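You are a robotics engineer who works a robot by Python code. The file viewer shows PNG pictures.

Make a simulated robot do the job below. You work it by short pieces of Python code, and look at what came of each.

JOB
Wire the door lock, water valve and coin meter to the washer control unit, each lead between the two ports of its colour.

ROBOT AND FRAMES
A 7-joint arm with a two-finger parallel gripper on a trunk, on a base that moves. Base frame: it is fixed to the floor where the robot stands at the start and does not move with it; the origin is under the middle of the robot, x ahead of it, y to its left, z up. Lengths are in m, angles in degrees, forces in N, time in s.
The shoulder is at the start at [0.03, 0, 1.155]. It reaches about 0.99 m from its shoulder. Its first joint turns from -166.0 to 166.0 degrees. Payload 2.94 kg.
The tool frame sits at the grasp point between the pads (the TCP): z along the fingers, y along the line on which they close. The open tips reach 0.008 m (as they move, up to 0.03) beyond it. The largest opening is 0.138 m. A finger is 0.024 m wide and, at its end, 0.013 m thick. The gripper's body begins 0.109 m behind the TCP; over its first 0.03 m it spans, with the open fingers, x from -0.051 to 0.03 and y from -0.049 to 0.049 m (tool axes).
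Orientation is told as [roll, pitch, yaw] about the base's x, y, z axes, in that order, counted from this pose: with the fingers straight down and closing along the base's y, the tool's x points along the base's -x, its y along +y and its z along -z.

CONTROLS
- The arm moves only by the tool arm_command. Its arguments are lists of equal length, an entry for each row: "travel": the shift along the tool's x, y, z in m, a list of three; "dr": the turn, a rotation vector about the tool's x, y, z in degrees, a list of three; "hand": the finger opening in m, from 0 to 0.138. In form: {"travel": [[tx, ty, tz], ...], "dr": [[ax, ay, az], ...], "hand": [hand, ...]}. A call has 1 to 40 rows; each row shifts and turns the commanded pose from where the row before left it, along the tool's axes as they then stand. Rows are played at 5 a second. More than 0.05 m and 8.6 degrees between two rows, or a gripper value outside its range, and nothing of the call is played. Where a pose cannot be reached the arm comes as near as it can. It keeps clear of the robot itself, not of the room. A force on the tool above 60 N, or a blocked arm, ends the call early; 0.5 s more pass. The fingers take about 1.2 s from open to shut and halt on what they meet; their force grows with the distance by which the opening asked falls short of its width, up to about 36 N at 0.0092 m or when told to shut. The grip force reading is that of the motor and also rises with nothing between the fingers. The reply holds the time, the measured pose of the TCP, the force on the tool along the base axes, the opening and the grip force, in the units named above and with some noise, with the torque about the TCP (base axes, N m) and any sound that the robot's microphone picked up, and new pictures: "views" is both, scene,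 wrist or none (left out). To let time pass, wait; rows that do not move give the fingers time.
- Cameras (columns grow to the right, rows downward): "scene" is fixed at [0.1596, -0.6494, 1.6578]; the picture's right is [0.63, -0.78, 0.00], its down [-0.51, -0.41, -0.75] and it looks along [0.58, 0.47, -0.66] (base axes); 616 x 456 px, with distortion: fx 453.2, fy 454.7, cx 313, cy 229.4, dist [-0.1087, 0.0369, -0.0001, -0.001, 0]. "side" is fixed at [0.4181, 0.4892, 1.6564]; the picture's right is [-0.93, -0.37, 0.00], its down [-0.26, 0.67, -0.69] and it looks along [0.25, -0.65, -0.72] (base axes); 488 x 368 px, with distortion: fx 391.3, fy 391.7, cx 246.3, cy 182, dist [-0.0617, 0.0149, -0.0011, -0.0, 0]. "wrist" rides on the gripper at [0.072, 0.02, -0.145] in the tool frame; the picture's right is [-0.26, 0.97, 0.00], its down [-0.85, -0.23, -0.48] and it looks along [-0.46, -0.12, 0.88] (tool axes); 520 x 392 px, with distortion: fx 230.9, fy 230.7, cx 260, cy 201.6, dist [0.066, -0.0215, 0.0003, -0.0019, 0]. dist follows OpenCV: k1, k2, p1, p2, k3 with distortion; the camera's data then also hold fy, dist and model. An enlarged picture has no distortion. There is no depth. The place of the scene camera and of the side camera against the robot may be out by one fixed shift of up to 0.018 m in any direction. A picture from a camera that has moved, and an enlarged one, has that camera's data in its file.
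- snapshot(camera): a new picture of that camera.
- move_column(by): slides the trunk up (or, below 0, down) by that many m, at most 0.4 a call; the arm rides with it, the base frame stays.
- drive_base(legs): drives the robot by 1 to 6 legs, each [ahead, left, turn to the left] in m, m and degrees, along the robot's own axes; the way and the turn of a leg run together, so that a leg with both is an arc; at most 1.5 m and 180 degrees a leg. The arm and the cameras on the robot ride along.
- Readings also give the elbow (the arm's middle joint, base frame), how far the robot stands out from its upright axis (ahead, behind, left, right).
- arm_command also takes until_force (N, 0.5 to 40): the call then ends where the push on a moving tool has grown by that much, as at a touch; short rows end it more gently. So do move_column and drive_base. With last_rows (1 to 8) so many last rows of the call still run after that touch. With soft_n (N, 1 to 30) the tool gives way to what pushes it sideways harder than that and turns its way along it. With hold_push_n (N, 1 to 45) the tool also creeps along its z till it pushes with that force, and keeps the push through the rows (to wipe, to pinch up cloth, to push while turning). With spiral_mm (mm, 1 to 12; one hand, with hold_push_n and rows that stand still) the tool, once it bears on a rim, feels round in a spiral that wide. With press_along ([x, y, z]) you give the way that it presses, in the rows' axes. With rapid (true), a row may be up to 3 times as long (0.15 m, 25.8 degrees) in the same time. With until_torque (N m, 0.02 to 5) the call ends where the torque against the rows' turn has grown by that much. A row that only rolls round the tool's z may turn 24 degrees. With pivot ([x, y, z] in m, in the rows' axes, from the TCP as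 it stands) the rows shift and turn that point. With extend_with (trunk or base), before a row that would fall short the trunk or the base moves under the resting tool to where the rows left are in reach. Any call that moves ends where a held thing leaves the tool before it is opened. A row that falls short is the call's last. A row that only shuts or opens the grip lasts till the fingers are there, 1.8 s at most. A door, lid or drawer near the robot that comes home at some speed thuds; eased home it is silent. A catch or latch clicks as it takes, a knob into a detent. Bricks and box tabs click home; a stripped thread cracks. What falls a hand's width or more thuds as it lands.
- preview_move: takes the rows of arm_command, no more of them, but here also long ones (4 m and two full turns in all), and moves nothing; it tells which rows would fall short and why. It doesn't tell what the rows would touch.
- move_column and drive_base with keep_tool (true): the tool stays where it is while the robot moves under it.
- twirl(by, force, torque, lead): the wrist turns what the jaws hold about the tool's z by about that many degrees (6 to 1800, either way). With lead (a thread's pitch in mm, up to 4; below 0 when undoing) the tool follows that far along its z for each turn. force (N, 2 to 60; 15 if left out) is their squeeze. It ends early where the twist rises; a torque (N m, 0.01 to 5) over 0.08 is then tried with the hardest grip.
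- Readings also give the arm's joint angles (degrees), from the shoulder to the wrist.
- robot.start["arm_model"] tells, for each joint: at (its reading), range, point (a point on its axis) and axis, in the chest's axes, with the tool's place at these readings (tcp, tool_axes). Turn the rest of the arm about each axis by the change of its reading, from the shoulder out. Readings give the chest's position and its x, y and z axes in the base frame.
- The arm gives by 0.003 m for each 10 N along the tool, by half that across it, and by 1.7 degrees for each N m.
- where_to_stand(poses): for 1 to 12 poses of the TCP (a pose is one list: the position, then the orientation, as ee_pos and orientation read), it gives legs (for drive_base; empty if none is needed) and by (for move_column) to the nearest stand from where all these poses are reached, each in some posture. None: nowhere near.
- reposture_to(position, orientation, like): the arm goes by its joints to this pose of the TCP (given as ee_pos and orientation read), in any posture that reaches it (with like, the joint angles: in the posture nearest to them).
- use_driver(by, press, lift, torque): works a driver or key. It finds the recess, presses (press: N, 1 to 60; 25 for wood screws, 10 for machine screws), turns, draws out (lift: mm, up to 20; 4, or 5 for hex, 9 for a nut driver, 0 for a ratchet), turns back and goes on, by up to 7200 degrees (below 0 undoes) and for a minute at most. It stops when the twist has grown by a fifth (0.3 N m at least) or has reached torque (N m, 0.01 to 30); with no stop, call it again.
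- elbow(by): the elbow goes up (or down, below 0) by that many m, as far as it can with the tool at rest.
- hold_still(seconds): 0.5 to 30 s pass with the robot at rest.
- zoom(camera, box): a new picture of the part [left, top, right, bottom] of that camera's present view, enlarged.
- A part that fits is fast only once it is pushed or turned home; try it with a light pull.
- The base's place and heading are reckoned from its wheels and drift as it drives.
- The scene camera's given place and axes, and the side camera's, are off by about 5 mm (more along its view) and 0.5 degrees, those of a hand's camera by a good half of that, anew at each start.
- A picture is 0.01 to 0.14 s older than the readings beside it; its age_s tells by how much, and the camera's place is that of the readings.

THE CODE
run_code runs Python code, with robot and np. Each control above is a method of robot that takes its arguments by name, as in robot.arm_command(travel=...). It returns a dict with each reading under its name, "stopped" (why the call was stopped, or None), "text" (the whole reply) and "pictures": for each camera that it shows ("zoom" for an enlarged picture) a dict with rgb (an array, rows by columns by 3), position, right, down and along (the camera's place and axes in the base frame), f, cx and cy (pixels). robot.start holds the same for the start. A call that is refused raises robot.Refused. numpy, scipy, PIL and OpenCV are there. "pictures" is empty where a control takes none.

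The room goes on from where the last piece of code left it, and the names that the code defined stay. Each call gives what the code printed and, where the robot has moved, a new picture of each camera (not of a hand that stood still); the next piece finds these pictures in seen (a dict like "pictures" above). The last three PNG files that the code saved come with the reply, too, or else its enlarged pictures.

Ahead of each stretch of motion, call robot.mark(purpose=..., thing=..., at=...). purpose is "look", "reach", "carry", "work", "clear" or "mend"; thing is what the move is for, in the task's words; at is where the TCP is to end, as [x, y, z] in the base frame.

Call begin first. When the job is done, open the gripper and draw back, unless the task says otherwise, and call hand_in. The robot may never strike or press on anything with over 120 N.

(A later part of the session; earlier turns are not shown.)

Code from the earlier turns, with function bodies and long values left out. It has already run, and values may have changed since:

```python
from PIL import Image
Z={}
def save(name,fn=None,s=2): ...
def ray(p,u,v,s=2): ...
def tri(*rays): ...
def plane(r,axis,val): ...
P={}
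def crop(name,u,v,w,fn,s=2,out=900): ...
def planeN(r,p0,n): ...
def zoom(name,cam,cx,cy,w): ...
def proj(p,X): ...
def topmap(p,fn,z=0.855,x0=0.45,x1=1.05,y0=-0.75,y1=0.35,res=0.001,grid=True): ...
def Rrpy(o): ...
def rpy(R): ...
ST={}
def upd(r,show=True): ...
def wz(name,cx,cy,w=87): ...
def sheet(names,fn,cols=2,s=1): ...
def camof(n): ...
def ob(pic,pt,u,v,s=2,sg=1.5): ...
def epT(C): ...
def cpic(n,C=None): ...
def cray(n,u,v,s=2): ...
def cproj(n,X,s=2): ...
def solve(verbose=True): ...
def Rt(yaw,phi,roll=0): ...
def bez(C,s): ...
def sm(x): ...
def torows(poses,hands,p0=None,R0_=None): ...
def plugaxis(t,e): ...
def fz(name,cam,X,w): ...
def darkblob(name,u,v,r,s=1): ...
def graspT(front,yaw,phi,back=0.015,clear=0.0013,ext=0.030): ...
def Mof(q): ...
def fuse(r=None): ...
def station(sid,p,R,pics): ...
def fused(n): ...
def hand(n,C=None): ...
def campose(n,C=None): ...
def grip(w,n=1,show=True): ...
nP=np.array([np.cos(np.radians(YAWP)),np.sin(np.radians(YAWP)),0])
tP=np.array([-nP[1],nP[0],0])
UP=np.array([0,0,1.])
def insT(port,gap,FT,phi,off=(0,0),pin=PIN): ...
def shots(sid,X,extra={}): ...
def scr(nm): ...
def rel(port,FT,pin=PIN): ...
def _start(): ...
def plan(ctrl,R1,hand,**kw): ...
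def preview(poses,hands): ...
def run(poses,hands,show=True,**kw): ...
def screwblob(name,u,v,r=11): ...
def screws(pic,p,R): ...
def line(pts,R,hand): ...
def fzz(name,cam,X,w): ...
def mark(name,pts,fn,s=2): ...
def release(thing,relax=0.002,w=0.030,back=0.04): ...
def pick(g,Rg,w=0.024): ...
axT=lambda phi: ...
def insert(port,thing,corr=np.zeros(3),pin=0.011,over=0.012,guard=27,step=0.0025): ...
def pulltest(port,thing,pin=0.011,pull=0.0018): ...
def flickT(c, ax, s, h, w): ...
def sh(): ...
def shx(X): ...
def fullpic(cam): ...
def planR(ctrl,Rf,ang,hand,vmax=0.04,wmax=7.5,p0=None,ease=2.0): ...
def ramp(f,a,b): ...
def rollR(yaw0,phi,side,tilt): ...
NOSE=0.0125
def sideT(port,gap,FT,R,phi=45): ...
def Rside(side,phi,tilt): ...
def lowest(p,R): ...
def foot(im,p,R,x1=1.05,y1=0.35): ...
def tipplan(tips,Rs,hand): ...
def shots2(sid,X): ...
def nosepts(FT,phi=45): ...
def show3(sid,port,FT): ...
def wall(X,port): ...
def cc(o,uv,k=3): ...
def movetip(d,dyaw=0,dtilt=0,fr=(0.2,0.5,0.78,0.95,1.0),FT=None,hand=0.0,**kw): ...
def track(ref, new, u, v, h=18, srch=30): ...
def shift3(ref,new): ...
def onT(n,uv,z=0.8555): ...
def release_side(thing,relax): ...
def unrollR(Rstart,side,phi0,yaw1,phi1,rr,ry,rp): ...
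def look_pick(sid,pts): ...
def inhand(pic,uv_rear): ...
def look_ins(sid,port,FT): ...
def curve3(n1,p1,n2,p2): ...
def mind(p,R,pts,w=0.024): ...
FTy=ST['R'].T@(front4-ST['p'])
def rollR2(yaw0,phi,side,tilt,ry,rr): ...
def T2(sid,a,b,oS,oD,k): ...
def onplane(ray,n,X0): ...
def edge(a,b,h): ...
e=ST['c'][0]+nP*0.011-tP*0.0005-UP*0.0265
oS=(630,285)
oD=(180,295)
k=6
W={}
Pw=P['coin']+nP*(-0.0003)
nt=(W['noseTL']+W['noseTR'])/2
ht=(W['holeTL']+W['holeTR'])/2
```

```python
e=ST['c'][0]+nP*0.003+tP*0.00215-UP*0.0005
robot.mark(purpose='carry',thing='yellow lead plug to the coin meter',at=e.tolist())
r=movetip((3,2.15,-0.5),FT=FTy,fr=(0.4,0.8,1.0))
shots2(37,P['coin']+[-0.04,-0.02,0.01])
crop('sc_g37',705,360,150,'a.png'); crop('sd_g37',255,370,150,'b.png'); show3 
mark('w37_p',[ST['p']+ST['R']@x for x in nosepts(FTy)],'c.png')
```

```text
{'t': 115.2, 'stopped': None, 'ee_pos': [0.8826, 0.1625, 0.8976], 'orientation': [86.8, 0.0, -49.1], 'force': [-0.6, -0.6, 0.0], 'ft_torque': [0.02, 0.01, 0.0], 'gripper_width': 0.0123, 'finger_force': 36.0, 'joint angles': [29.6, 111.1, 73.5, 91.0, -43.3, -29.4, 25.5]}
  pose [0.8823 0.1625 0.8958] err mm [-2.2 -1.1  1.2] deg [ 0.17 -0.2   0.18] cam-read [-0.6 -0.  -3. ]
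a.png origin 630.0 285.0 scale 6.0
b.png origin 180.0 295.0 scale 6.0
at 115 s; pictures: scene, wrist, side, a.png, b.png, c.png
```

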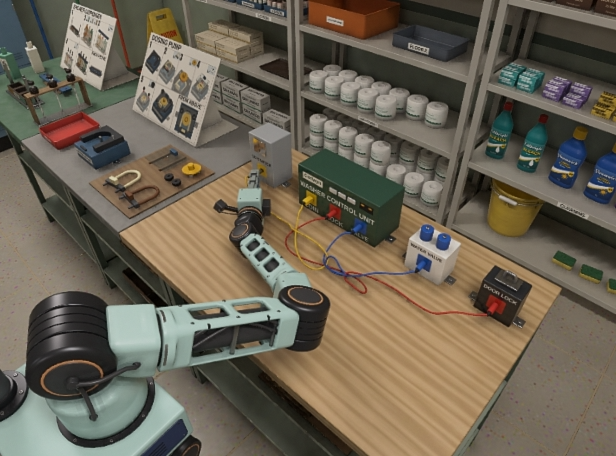

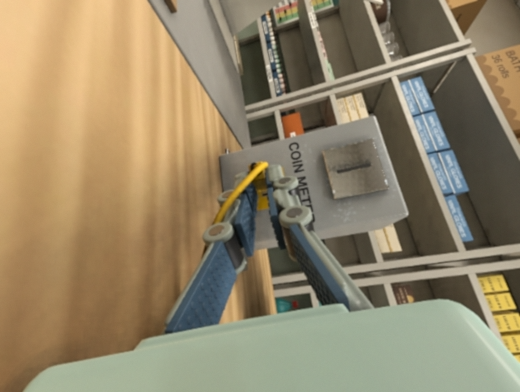

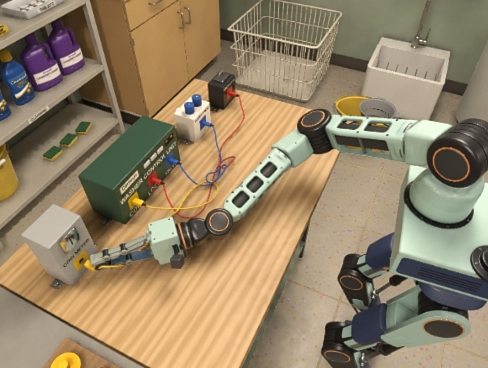

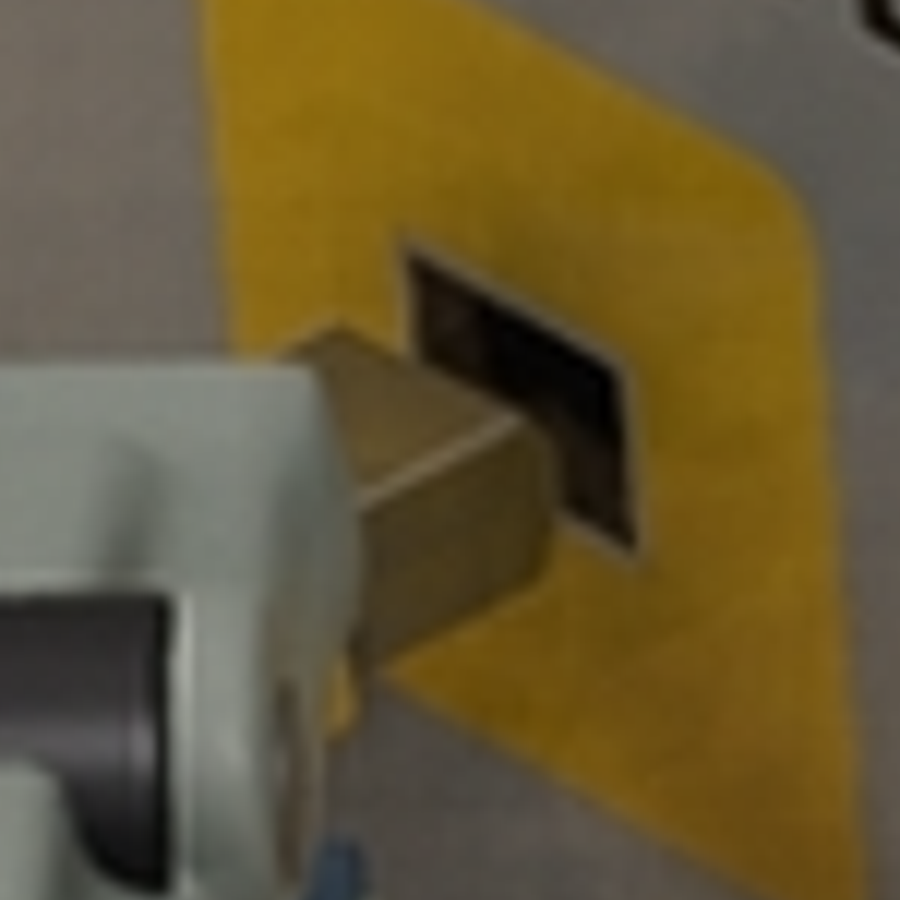

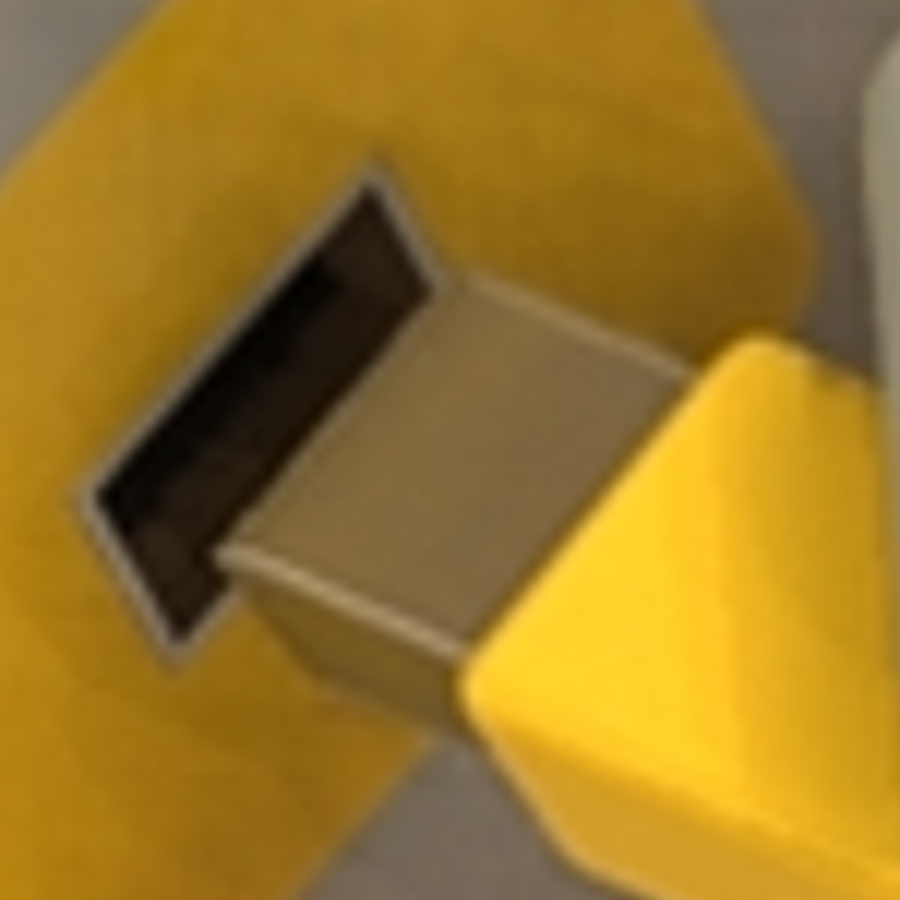

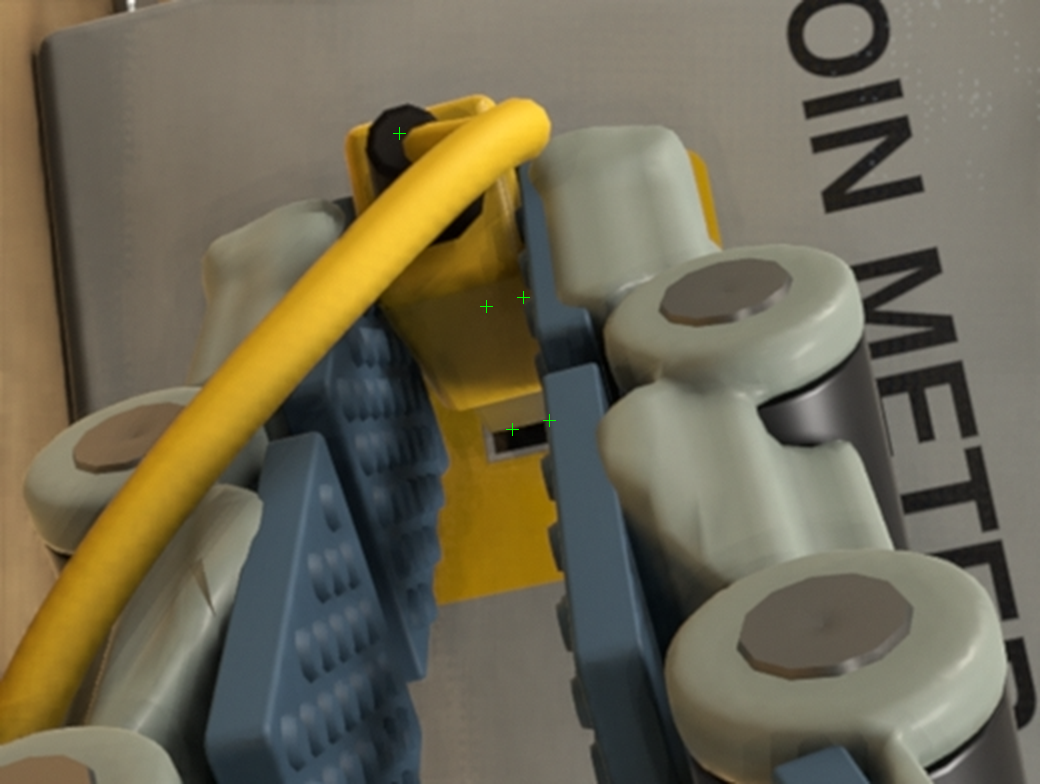

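```python
for nm,a,b in [('noseTL',(339,322),(219,551)),('noseTR',(522,418),(462,272))]:
    X=T2(37,a,b,oS,oD,k); W[nm]=wall(X[0],'coin'); print(nm,W[nm].round(2),np.round(X[1][0]*1e3,2))
nt=(W['noseTL']+W['noseTR'])/2
print('nose top',nt.round(2),'hole top',ht.round(2))
```

```text
noseTL [-4.64  6.32  3.68] 0.05
noseTR [-4.76 -5.07  4.14] 0.01
nose top [-4.7   0.62  3.91] hole top [-0.26  0.38  4.81]
at 115 s; pictures: none, as the robot has not moved
```

```python
cpre=(ST['c'][0].copy(),ST['c'][1].copy())
e=ST['c'][0]+nP*0.009
robot.mark(purpose='work',thing='yellow lead plug into the coin meter port',at=e.tolist())
r=movetip((9,-0.05,0.05),FT=FTy,fr=(0.2,0.4,0.6,0.8,1.0),until_force=8)
shots2(38,P['coin']+[-0.04,-0.02,0.01])
crop('sc_g38',705,360,150,'a.png'); crop('sd_g38',255,370,150,'b.png')
```

```text
{'t': 116.6, 'stopped': None, 'ee_pos': [0.8887, 0.1627, 0.8975], 'orientation': [86.9, 0.0, -49.1], 'force': [-6.1, -3.9, 1.9], 'ft_torque': [0.06, -0.09, -0.05], 'gripper_width': 0.0123, 'finger_force': 35.8, 'joint angles': [26.5, 104.4, 67.4, 89.4, -45.7, -33.5, 36.7]}
  pose [0.8881 0.1621 0.8961] err mm [-5.3 -0.9  1.6] deg [ 0.34 -0.35  0.24] cam-read [-1.  -1.1 -2.3]
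a.png origin 630.0 285.0 scale 6.0
b.png origin 180.0 295.0 scale 6.0
at 117 s; pictures: scene, wrist, side, a.png, b.png
```

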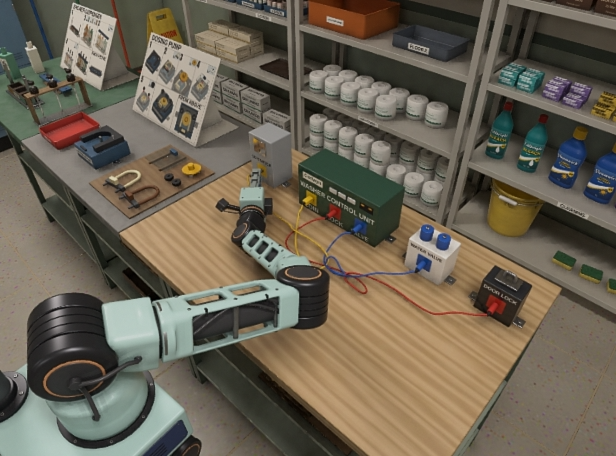

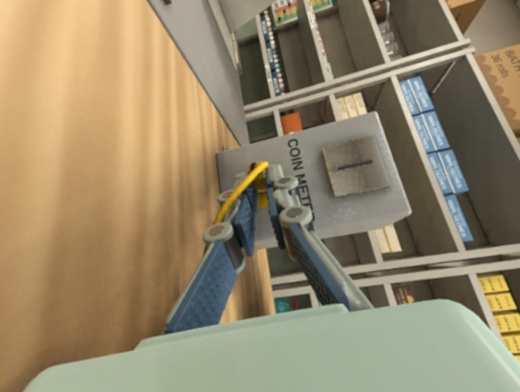

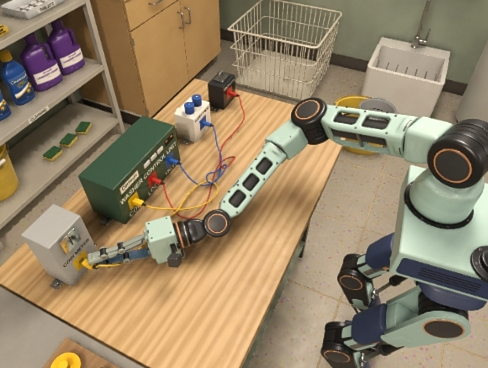

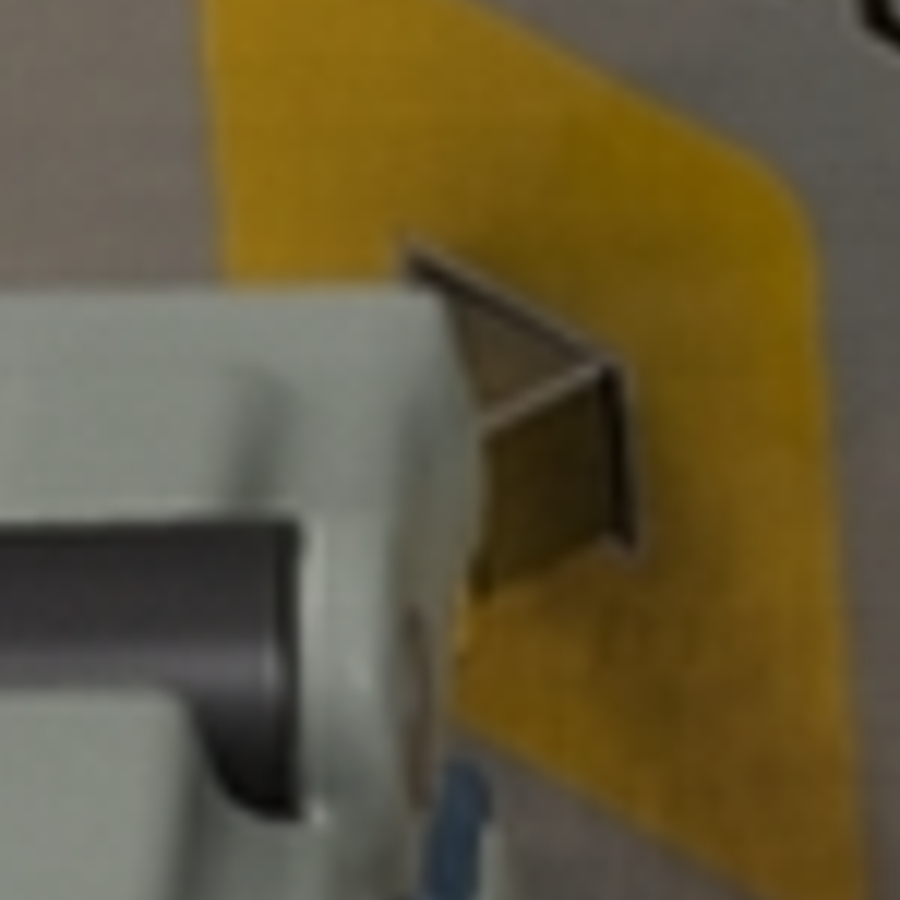

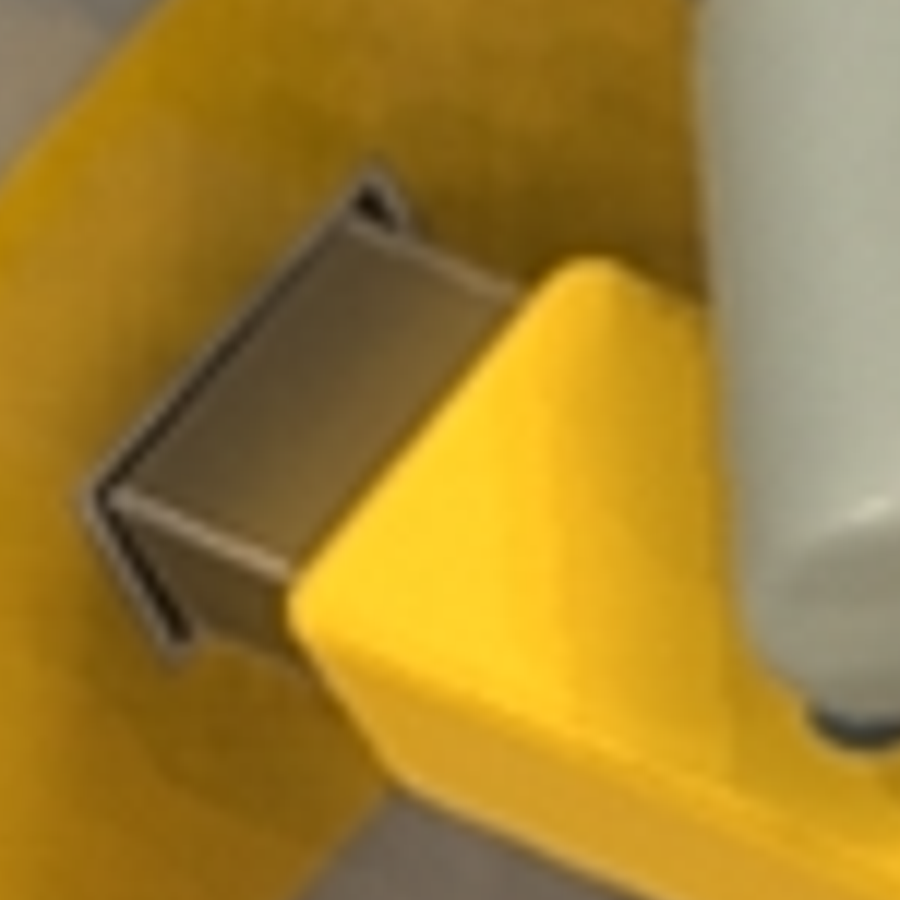

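```python
e=ST['c'][0]+nP*0.015
robot.mark(purpose='work',thing='yellow lead plug into the coin meter port',at=e.tolist())
cpre2=(ST['c'][0].copy(),ST['c'][1].copy())
r=movetip((15.5,-0.2,0),dtilt=-0.3,FT=FTy,fr=tuple(np.linspace(0,1,8)[1:]),until_force=26)
print(r['text'])
shots2(39,P['coin']+[-0.04,-0.02,0.01])
crop('sc_g39',705,360,200,'a.png'); crop('sd_g39',255,370,200,'b.png')
```

```text
{'t': 118.3, 'stopped': None, 'ee_pos': [0.8978, 0.1615, 0.8976], 'orientation': [86.9, 0.0, -48.7], 'force': [-17.7, -6.7, 0.1], 'ft_torque': [0.06, -0.09, 0.04], 'gripper_width': 0.0123, 'finger_force': 36.1, 'joint angles': [26.2, 104.6, 68.2, 87.2, -47.3, -31.3, 38.6]}
  pose [0.8975 0.1612 0.8962] err mm [-11.4  -0.5   1.8] deg [ 0.09 -0.01  0.68] cam-read [-0.5 -0.6 -2.4]
  >> ['heard: snap']
t: 118.3
ee_pos: [0.8978, 0.1615, 0.8976]
orientation: [86.9, 0.0, -48.7]
force: [-17.7, -6.7, 0.1]
ft_torque: [0.06, -0.09, 0.04]
gripper_width: 0.0123
finger_force: 36.1
joint angles: [26.2, 104.6, 68.2, 87.2, -47.3, -31.3, 38.6]
elbow: [0.5401, -0.3056, 1.0505]
joints allow a turn about the tool's z of: [150.0, -340.0]
trunk travel left (down, up): [-0.373, 0.081]
robot x, y, heading: [0.1823, -0.1799, 0.7]
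stands out: [0.746, 0.283, 0.363, 0.283]
chest position: [0.185, -0.1841, 1.1526]
chest axes: [[0.9999, 0.0118, 0.0019], [-0.0118, 0.9999, 0.0007], [-0.0019, -0.0007, 1.0]]
heard: snap
a.png origin 605.0 260.0 scale 4.5
b.png origin 155.0 270.0 scale 4.5
at 118 s; pictures: scene, wrist, side, a.png, b.png
```

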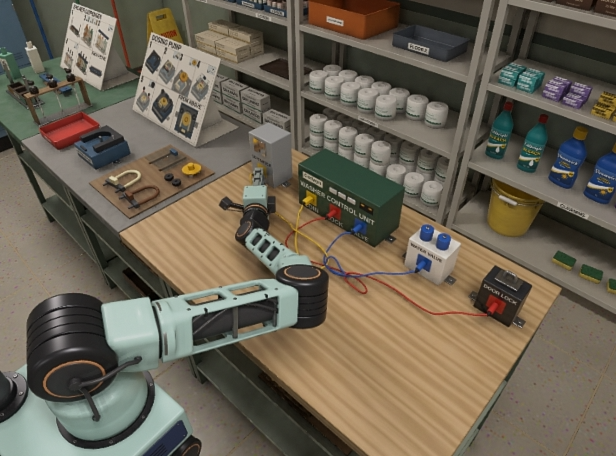

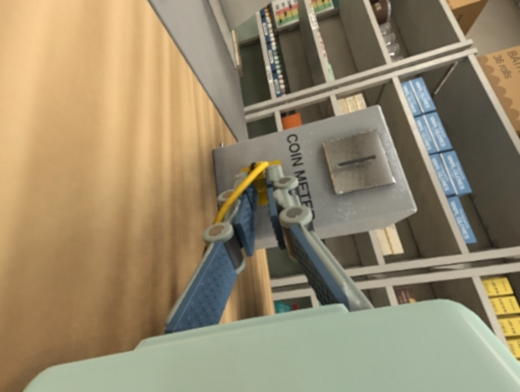

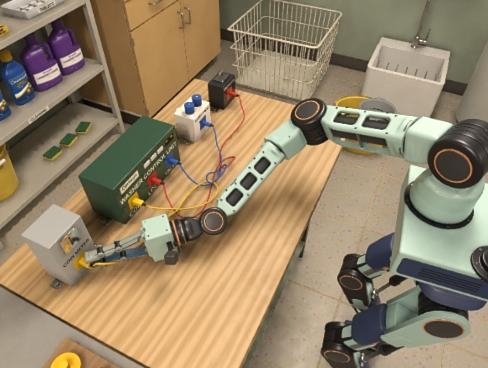

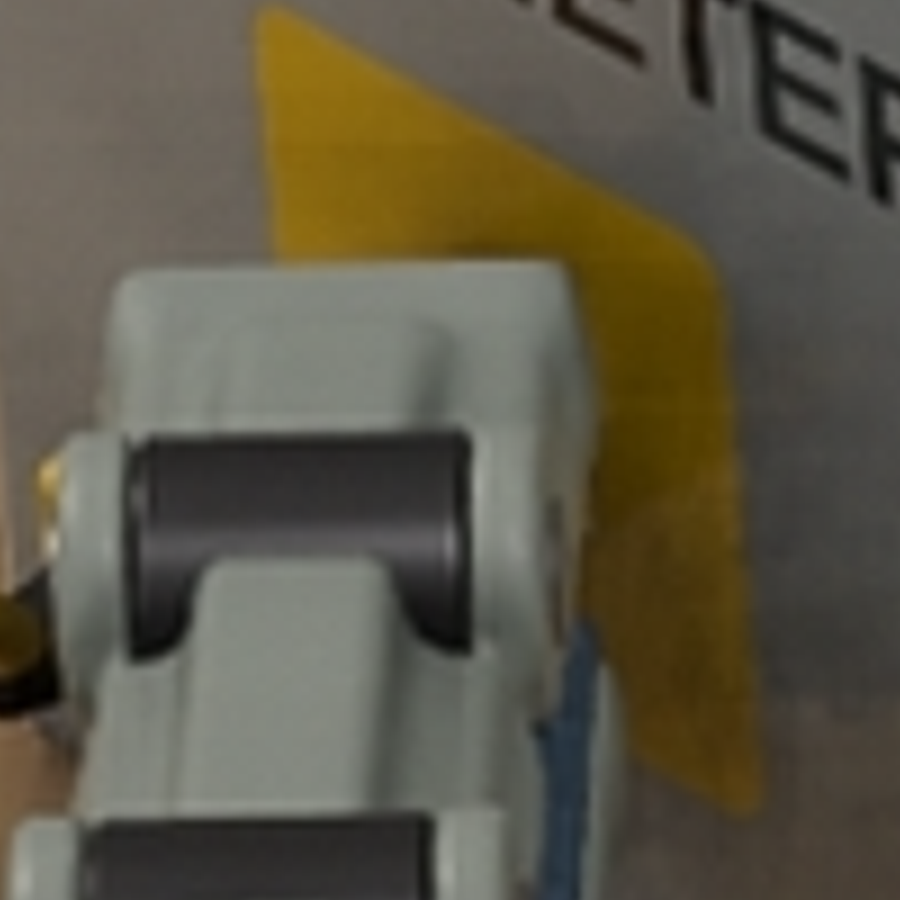

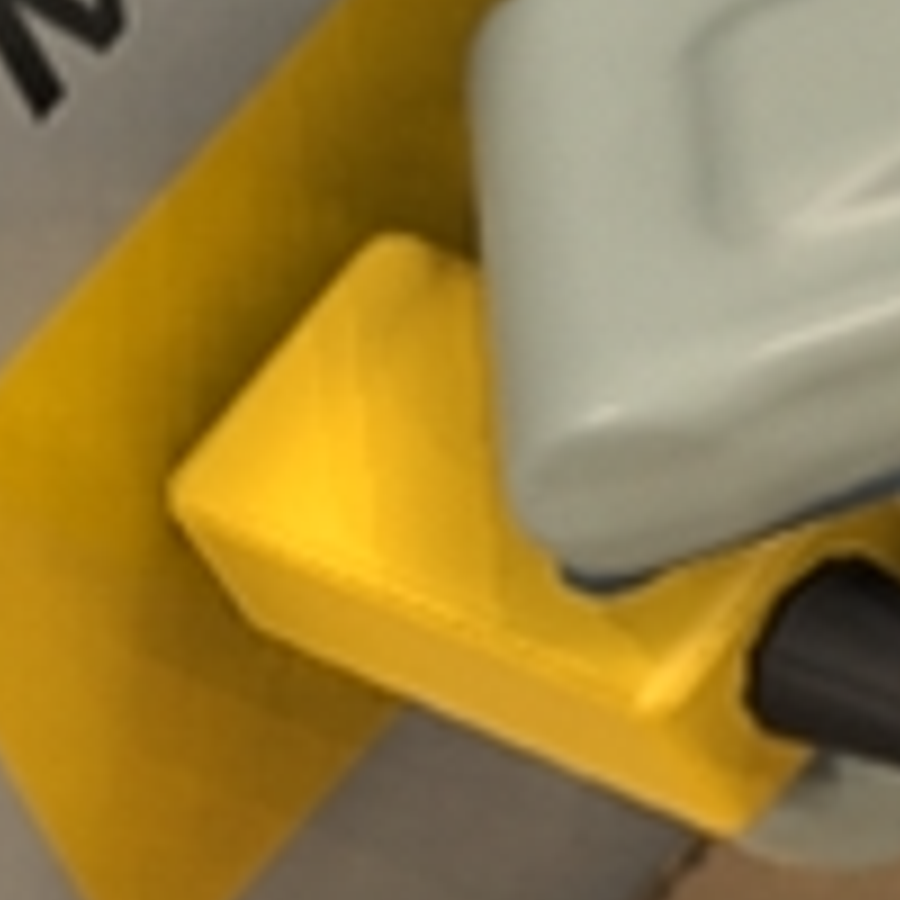

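```python
def bodyfront(sid):
    return [wall(onplane(cray('sd_g%s'%sid,*cc((155,270),b,4.5)),UP,P['coin']+UP*0.0058),'coin').round(2) for b in [(172,492),(385,238)]]
print(bodyfront(39))
e=ST['c'][0]-nP*0.0125
robot.mark(purpose='work',thing='light pull on the yellow plug in the coin meter',at=e.tolist())
r=movetip((-12.5,-0.5,0),FT=FTy,fr=(.35,.7,.92,1,1,1))
shots2(40,P['coin']+[-0.04,-0.02,0.01])
crop('sd_g40',255,370,200,'b.png')
```

```text
[array([-0.87,  7.68,  5.8 ]), array([-0.32, -6.18,  5.8 ])]
{'t': 119.6, 'stopped': None, 'ee_pos': [0.8974, 0.162, 0.8975], 'orientation': [86.9, -0.1, -49.5], 'force': [6.1, 0.9, -0.9], 'ft_torque': [0.04, -0.03, -0.03], 'gripper_width': 0.0123, 'finger_force': 35.8, 'joint angles': [26.0, 104.3, 67.8, 88.1, -45.8, -32.9, 37.3]}
  pose [0.8967 0.1618 0.897 ] err mm [ 0.3 -0.2  2.7] deg [ 0.04 -0.1  -0.09] cam-read [-1.2 -0.4 -0.8]
  >> ['mean force: [5.38, 0.77, -0.42]']
b.png origin 155.0 270.0 scale 4.5
at 120 s; pictures: scene, wrist, side, b.png
```

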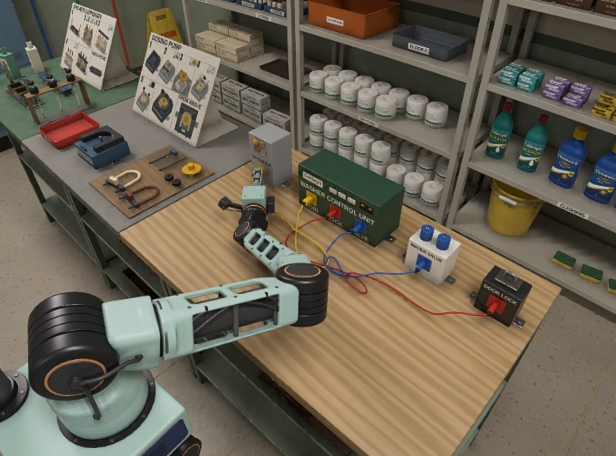

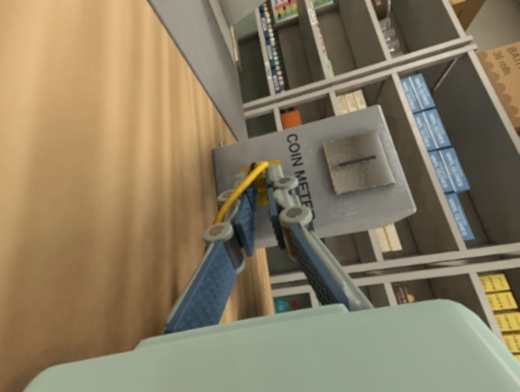

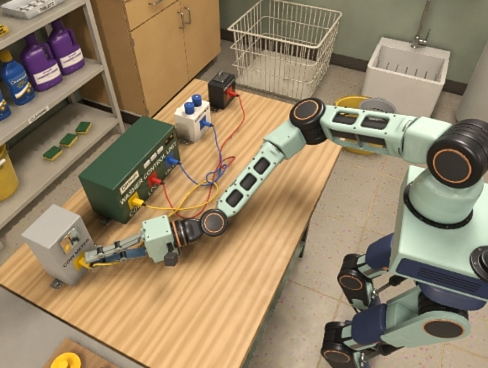

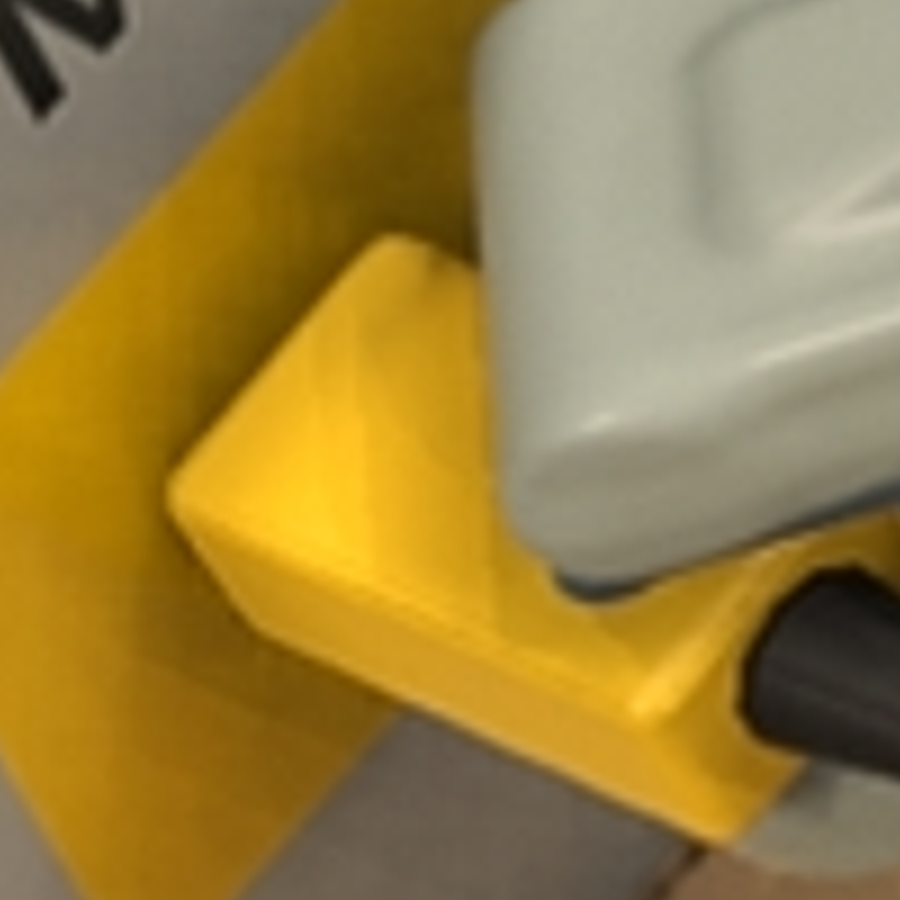

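```python
c0,Rc=ST['c']; c1=c0+nP*0.0027; zt=Rc[:,2]
pts=[c1,c1,c1-zt*0.006+UP*0.0005,c1-zt*0.022+UP*0.0015,c1-zt*0.043+UP*0.009]
A=pts[-1]; E=np.array([0.73,0.085,1.06])
C=[A,A-zt*0.05+UP*0.03,np.array([0.77,0.09,1.03]),E]
ss=np.linspace(0,1,201); bp=np.array([bez(C,s) for s in ss]); L=np.r_[0,np.cumsum(np.linalg.norm(np.diff(bp,axis=0),axis=1))]
st=np.array([28,34,38,38,36,28,18,7.]); u=np.cumsum(st)/st.sum()*L[-1]
pts+= [bez(C,np.interp(x,L,ss)) for x in u]
hands=[0.0]+[0.025]*6+[0.04,0.06,0.08,0.08,0.08,0.08]
poses=[(p,Rc) for p in pts]
print(L[-1],len(poses),len(hands))
for p,h in zip(pts,hands): print(p.round(3),h,round(lowest(p,Rc),3))
preview(poses,hands)
```

```text
0.21363081171040965 13 13
[0.899 0.162 0.894] 0.0 0.002
[0.899 0.162 0.894] 0.025 0.002
[0.894 0.158 0.895] 0.025 0.003
[0.882 0.148 0.897] 0.025 0.005
[0.866 0.134 0.906] 0.025 0.014
[0.85  0.122 0.922] 0.025 0.03
[0.83  0.111 0.945] 0.025 0.053
[0.809 0.102 0.972] 0.04 0.08
[0.787 0.096 0.999] 0.06 0.108
[0.765 0.091 1.025] 0.08 0.133
[0.747 0.087 1.044] 0.08 0.153
[0.735 0.086 1.056] 0.08 0.164
[0.73  0.085 1.06 ] 0.08 0.168
every row is in reach
at 120 s; pictures: scene, wrist, side
```

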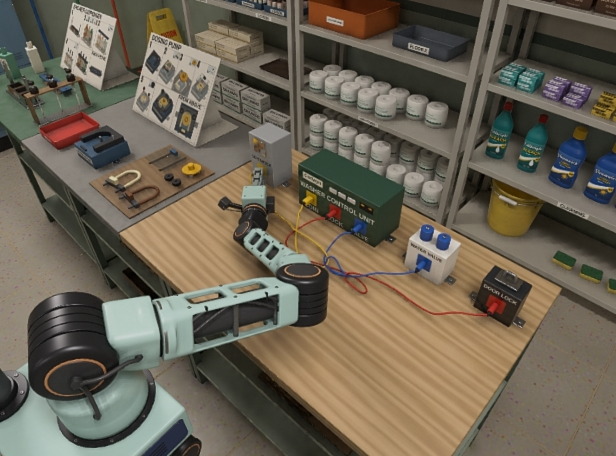

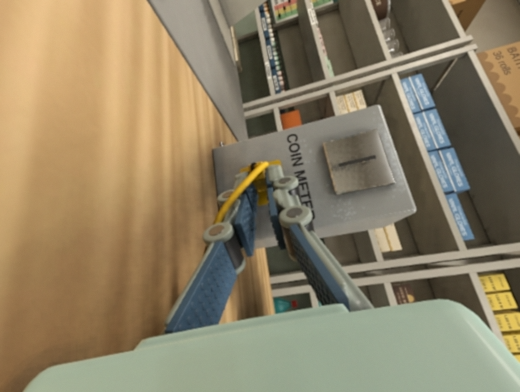

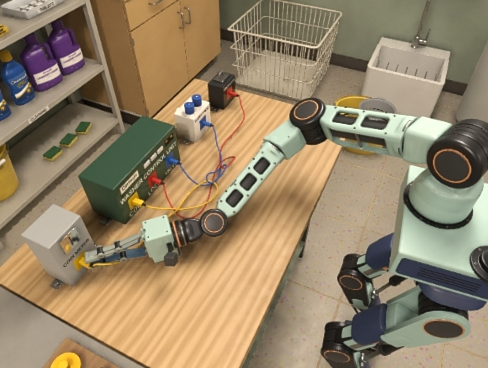

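```python
poses=[(p+UP*0.0008,Rc) for p in pts]
robot.mark(purpose='clear',thing='yellow lead plug in the coin meter',at=poses[-1][0].tolist())
r=run(poses,hands)
r=robot.zoom(camera='side',box=[30,60,290,300]); im=Image.fromarray(r['pictures']['zoom']['rgb']); im.resize((im.width*2,im.height*2),Image.BICUBIC).save('b.png')
r=robot.zoom(camera='scene',box=[220,110,560,365]); im=Image.fromarray(r['pictures']['zoom']['rgb']); im.resize((im.width*2,im.height*2),Image.BICUBIC).save('a.png')
```

```text
{'t': 122.9, 'stopped': None, 'ee_pos': [0.7301, 0.0847, 1.0637], 'orientation': [86.9, 0.0, -49.2], 'force': [0.0, -0.4, 0.2], 'ft_torque': [-0.02, -0.02, 0.0], 'gripper_width': 0.0799, 'finger_force': 0.0, 'joint angles': [46.9, 79.1, 70.4, 136.1, -20.9, -50.5, 25.4]}
  pose [0.7281 0.0847 1.0626] err mm [-1.9 -0.3  1.8] deg [ 0.03 -0.02  0.05] cam-read [-3.3  0.  -1.8]
at 123 s; pictures: scene, wrist, side, b.png, a.png
```

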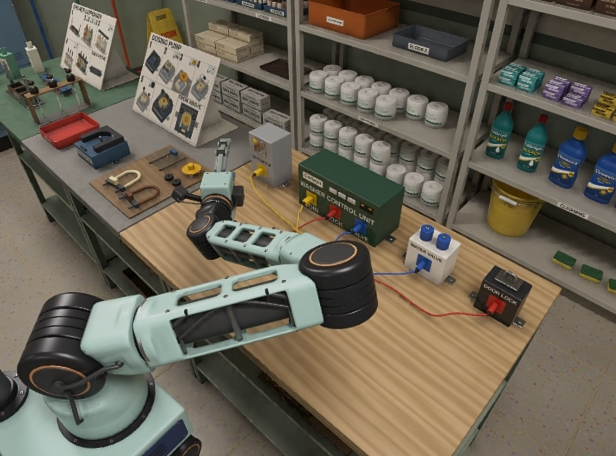

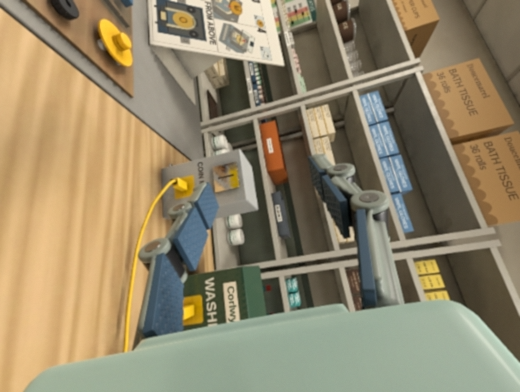

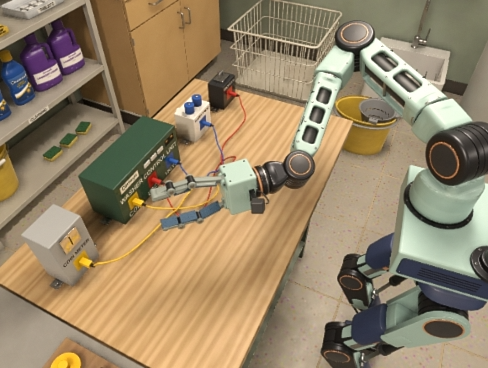

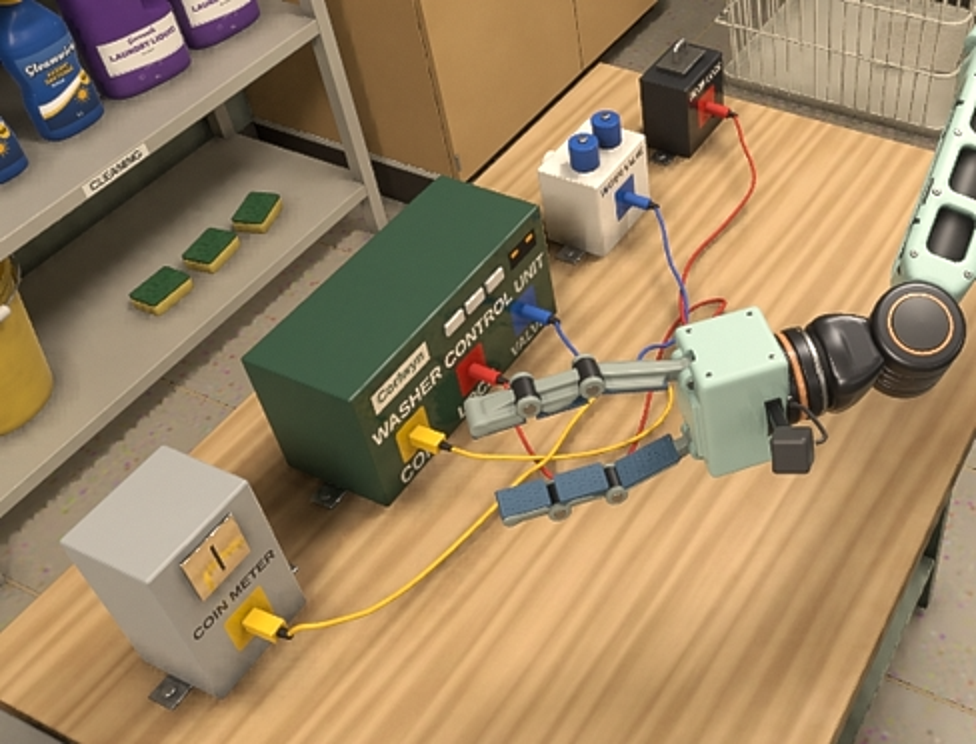

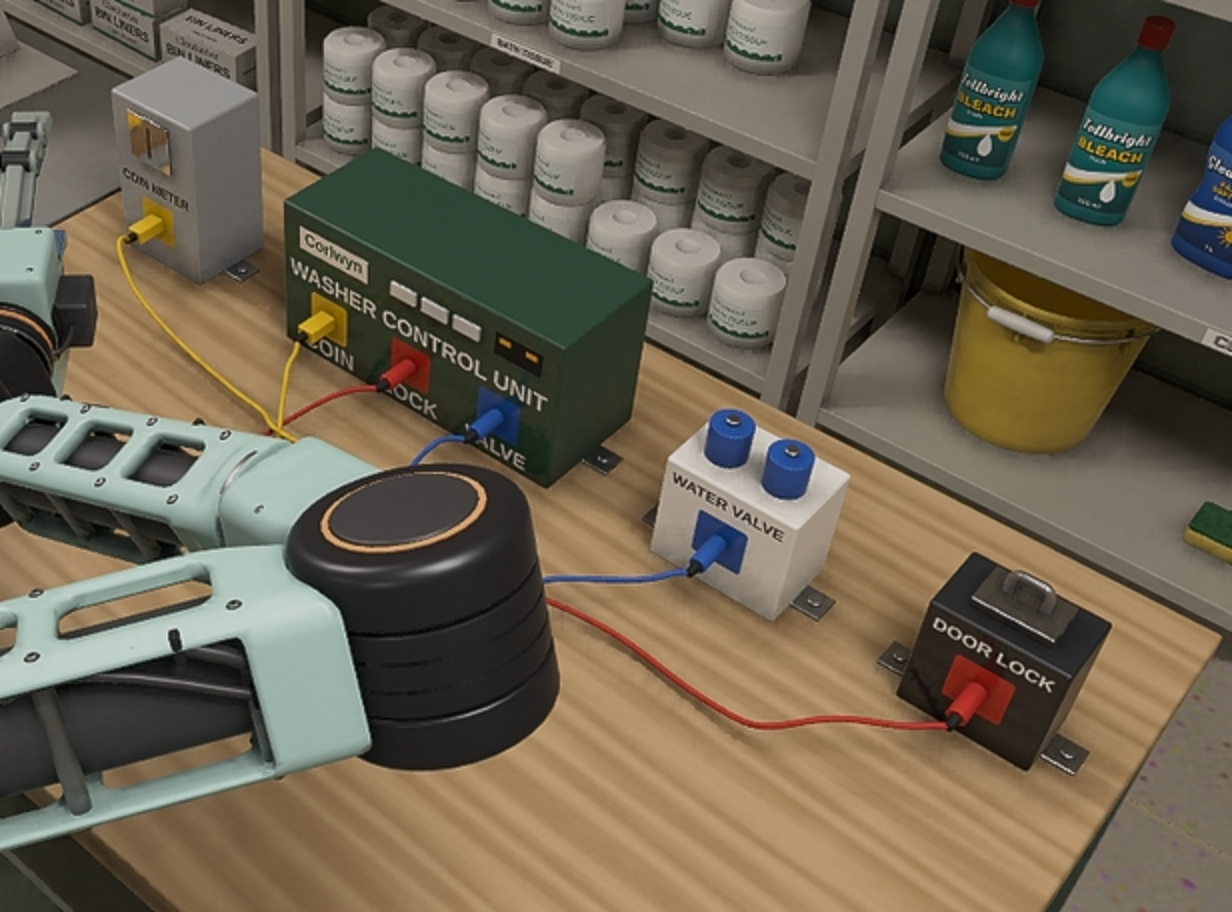

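```python
from PIL import ImageDraw
names=['coin','cuY','cuR','cuB','valve','lock']
for cam,pre,w,fn in (('side','sd_',82,'a.png'),('scene','sc_',103,'b.png')):
    sheet=Image.new('RGB',(1260,840))
    for i,n in enumerate(names):
        X=P[n]-nP*0.018
        fz(pre+'fin'+n,cam,X,w); uv=cproj(pre+'fin'+n,X)
        a=cproj(pre+'fin'+n,X+tP*0.01); ww=330 if cam=='scene' else 300
        im=Image.fromarray(Z[pre+'fin'+n]['rgb']).resize((420,420),Image.BICUBIC,box=((uv[0]-ww/2)/2,(uv[1]-ww/2)/2,(uv[0]+ww/2)/2,(uv[1]+ww/2)/2))
        ImageDraw.Draw(im).text((5,5),n,fill=(255,255,255))
        sheet.paste(im,((i%3)*420,(i//3)*420))
    sheet.save(fn)
```

```text
at 123 s; pictures: a.png, b.png
```

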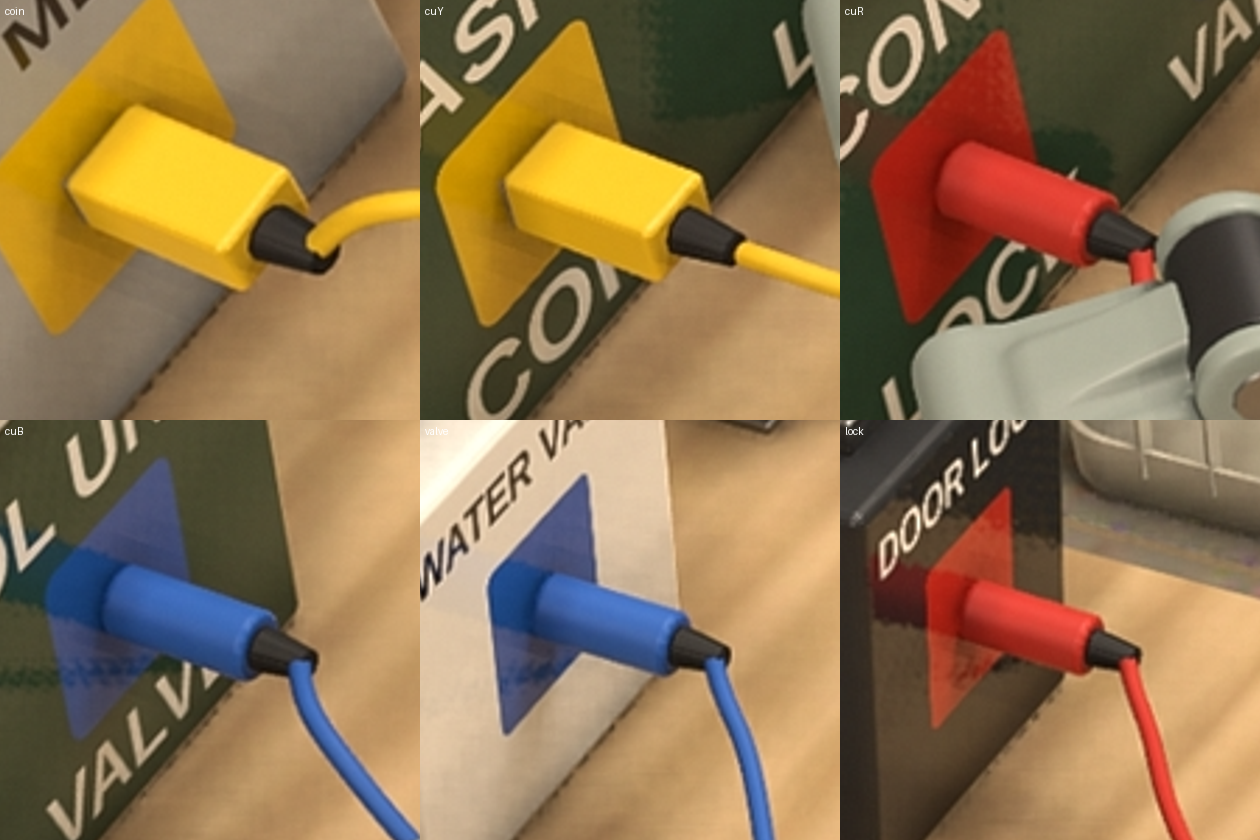

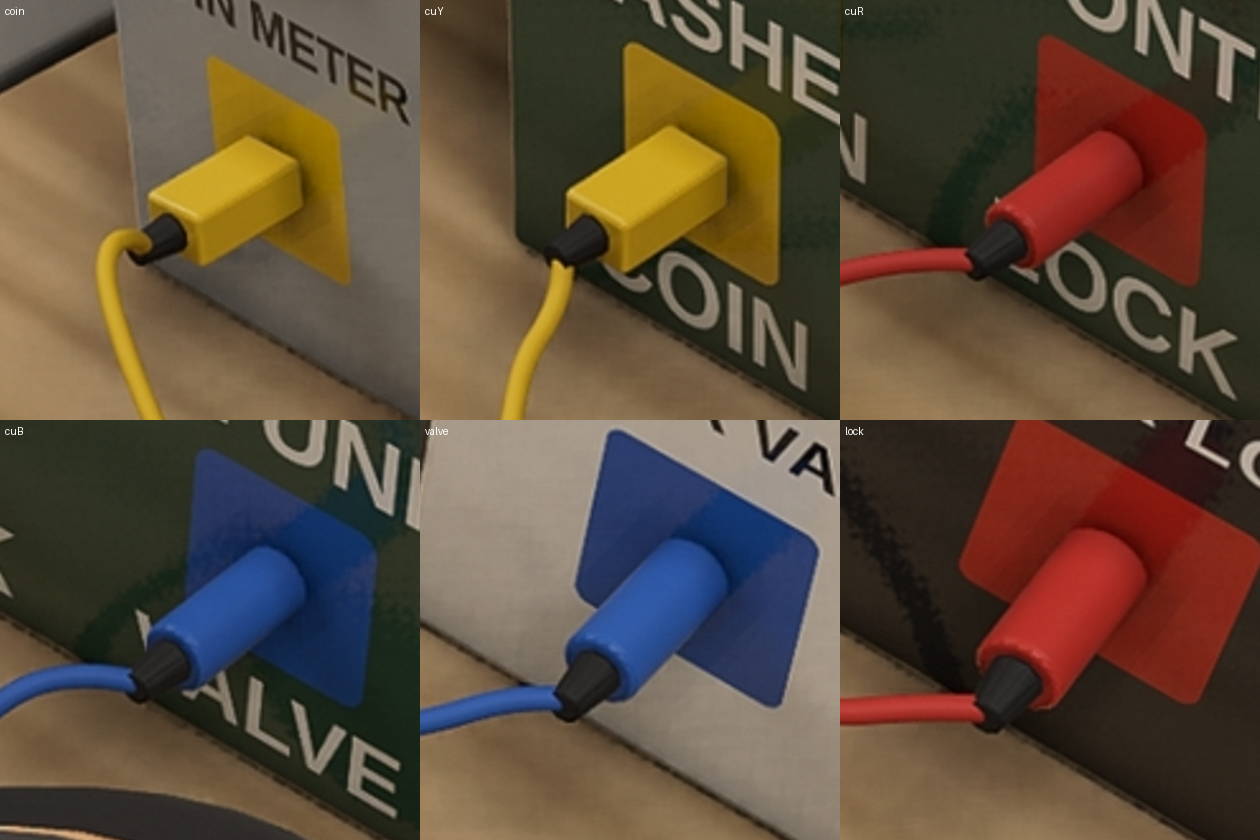

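```python
fz('sd_g41','side',P['coin']+[-0.04,-0.02,0.01],82)
crop('sd_g41',255,370,200,'a.png'); crop('sd_g40',255,370,200,'b.png')
```

```text
a.png origin 155.0 270.0 scale 4.5
b.png origin 155.0 270.0 scale 4.5
at 123 s; pictures: a.png, b.png
```

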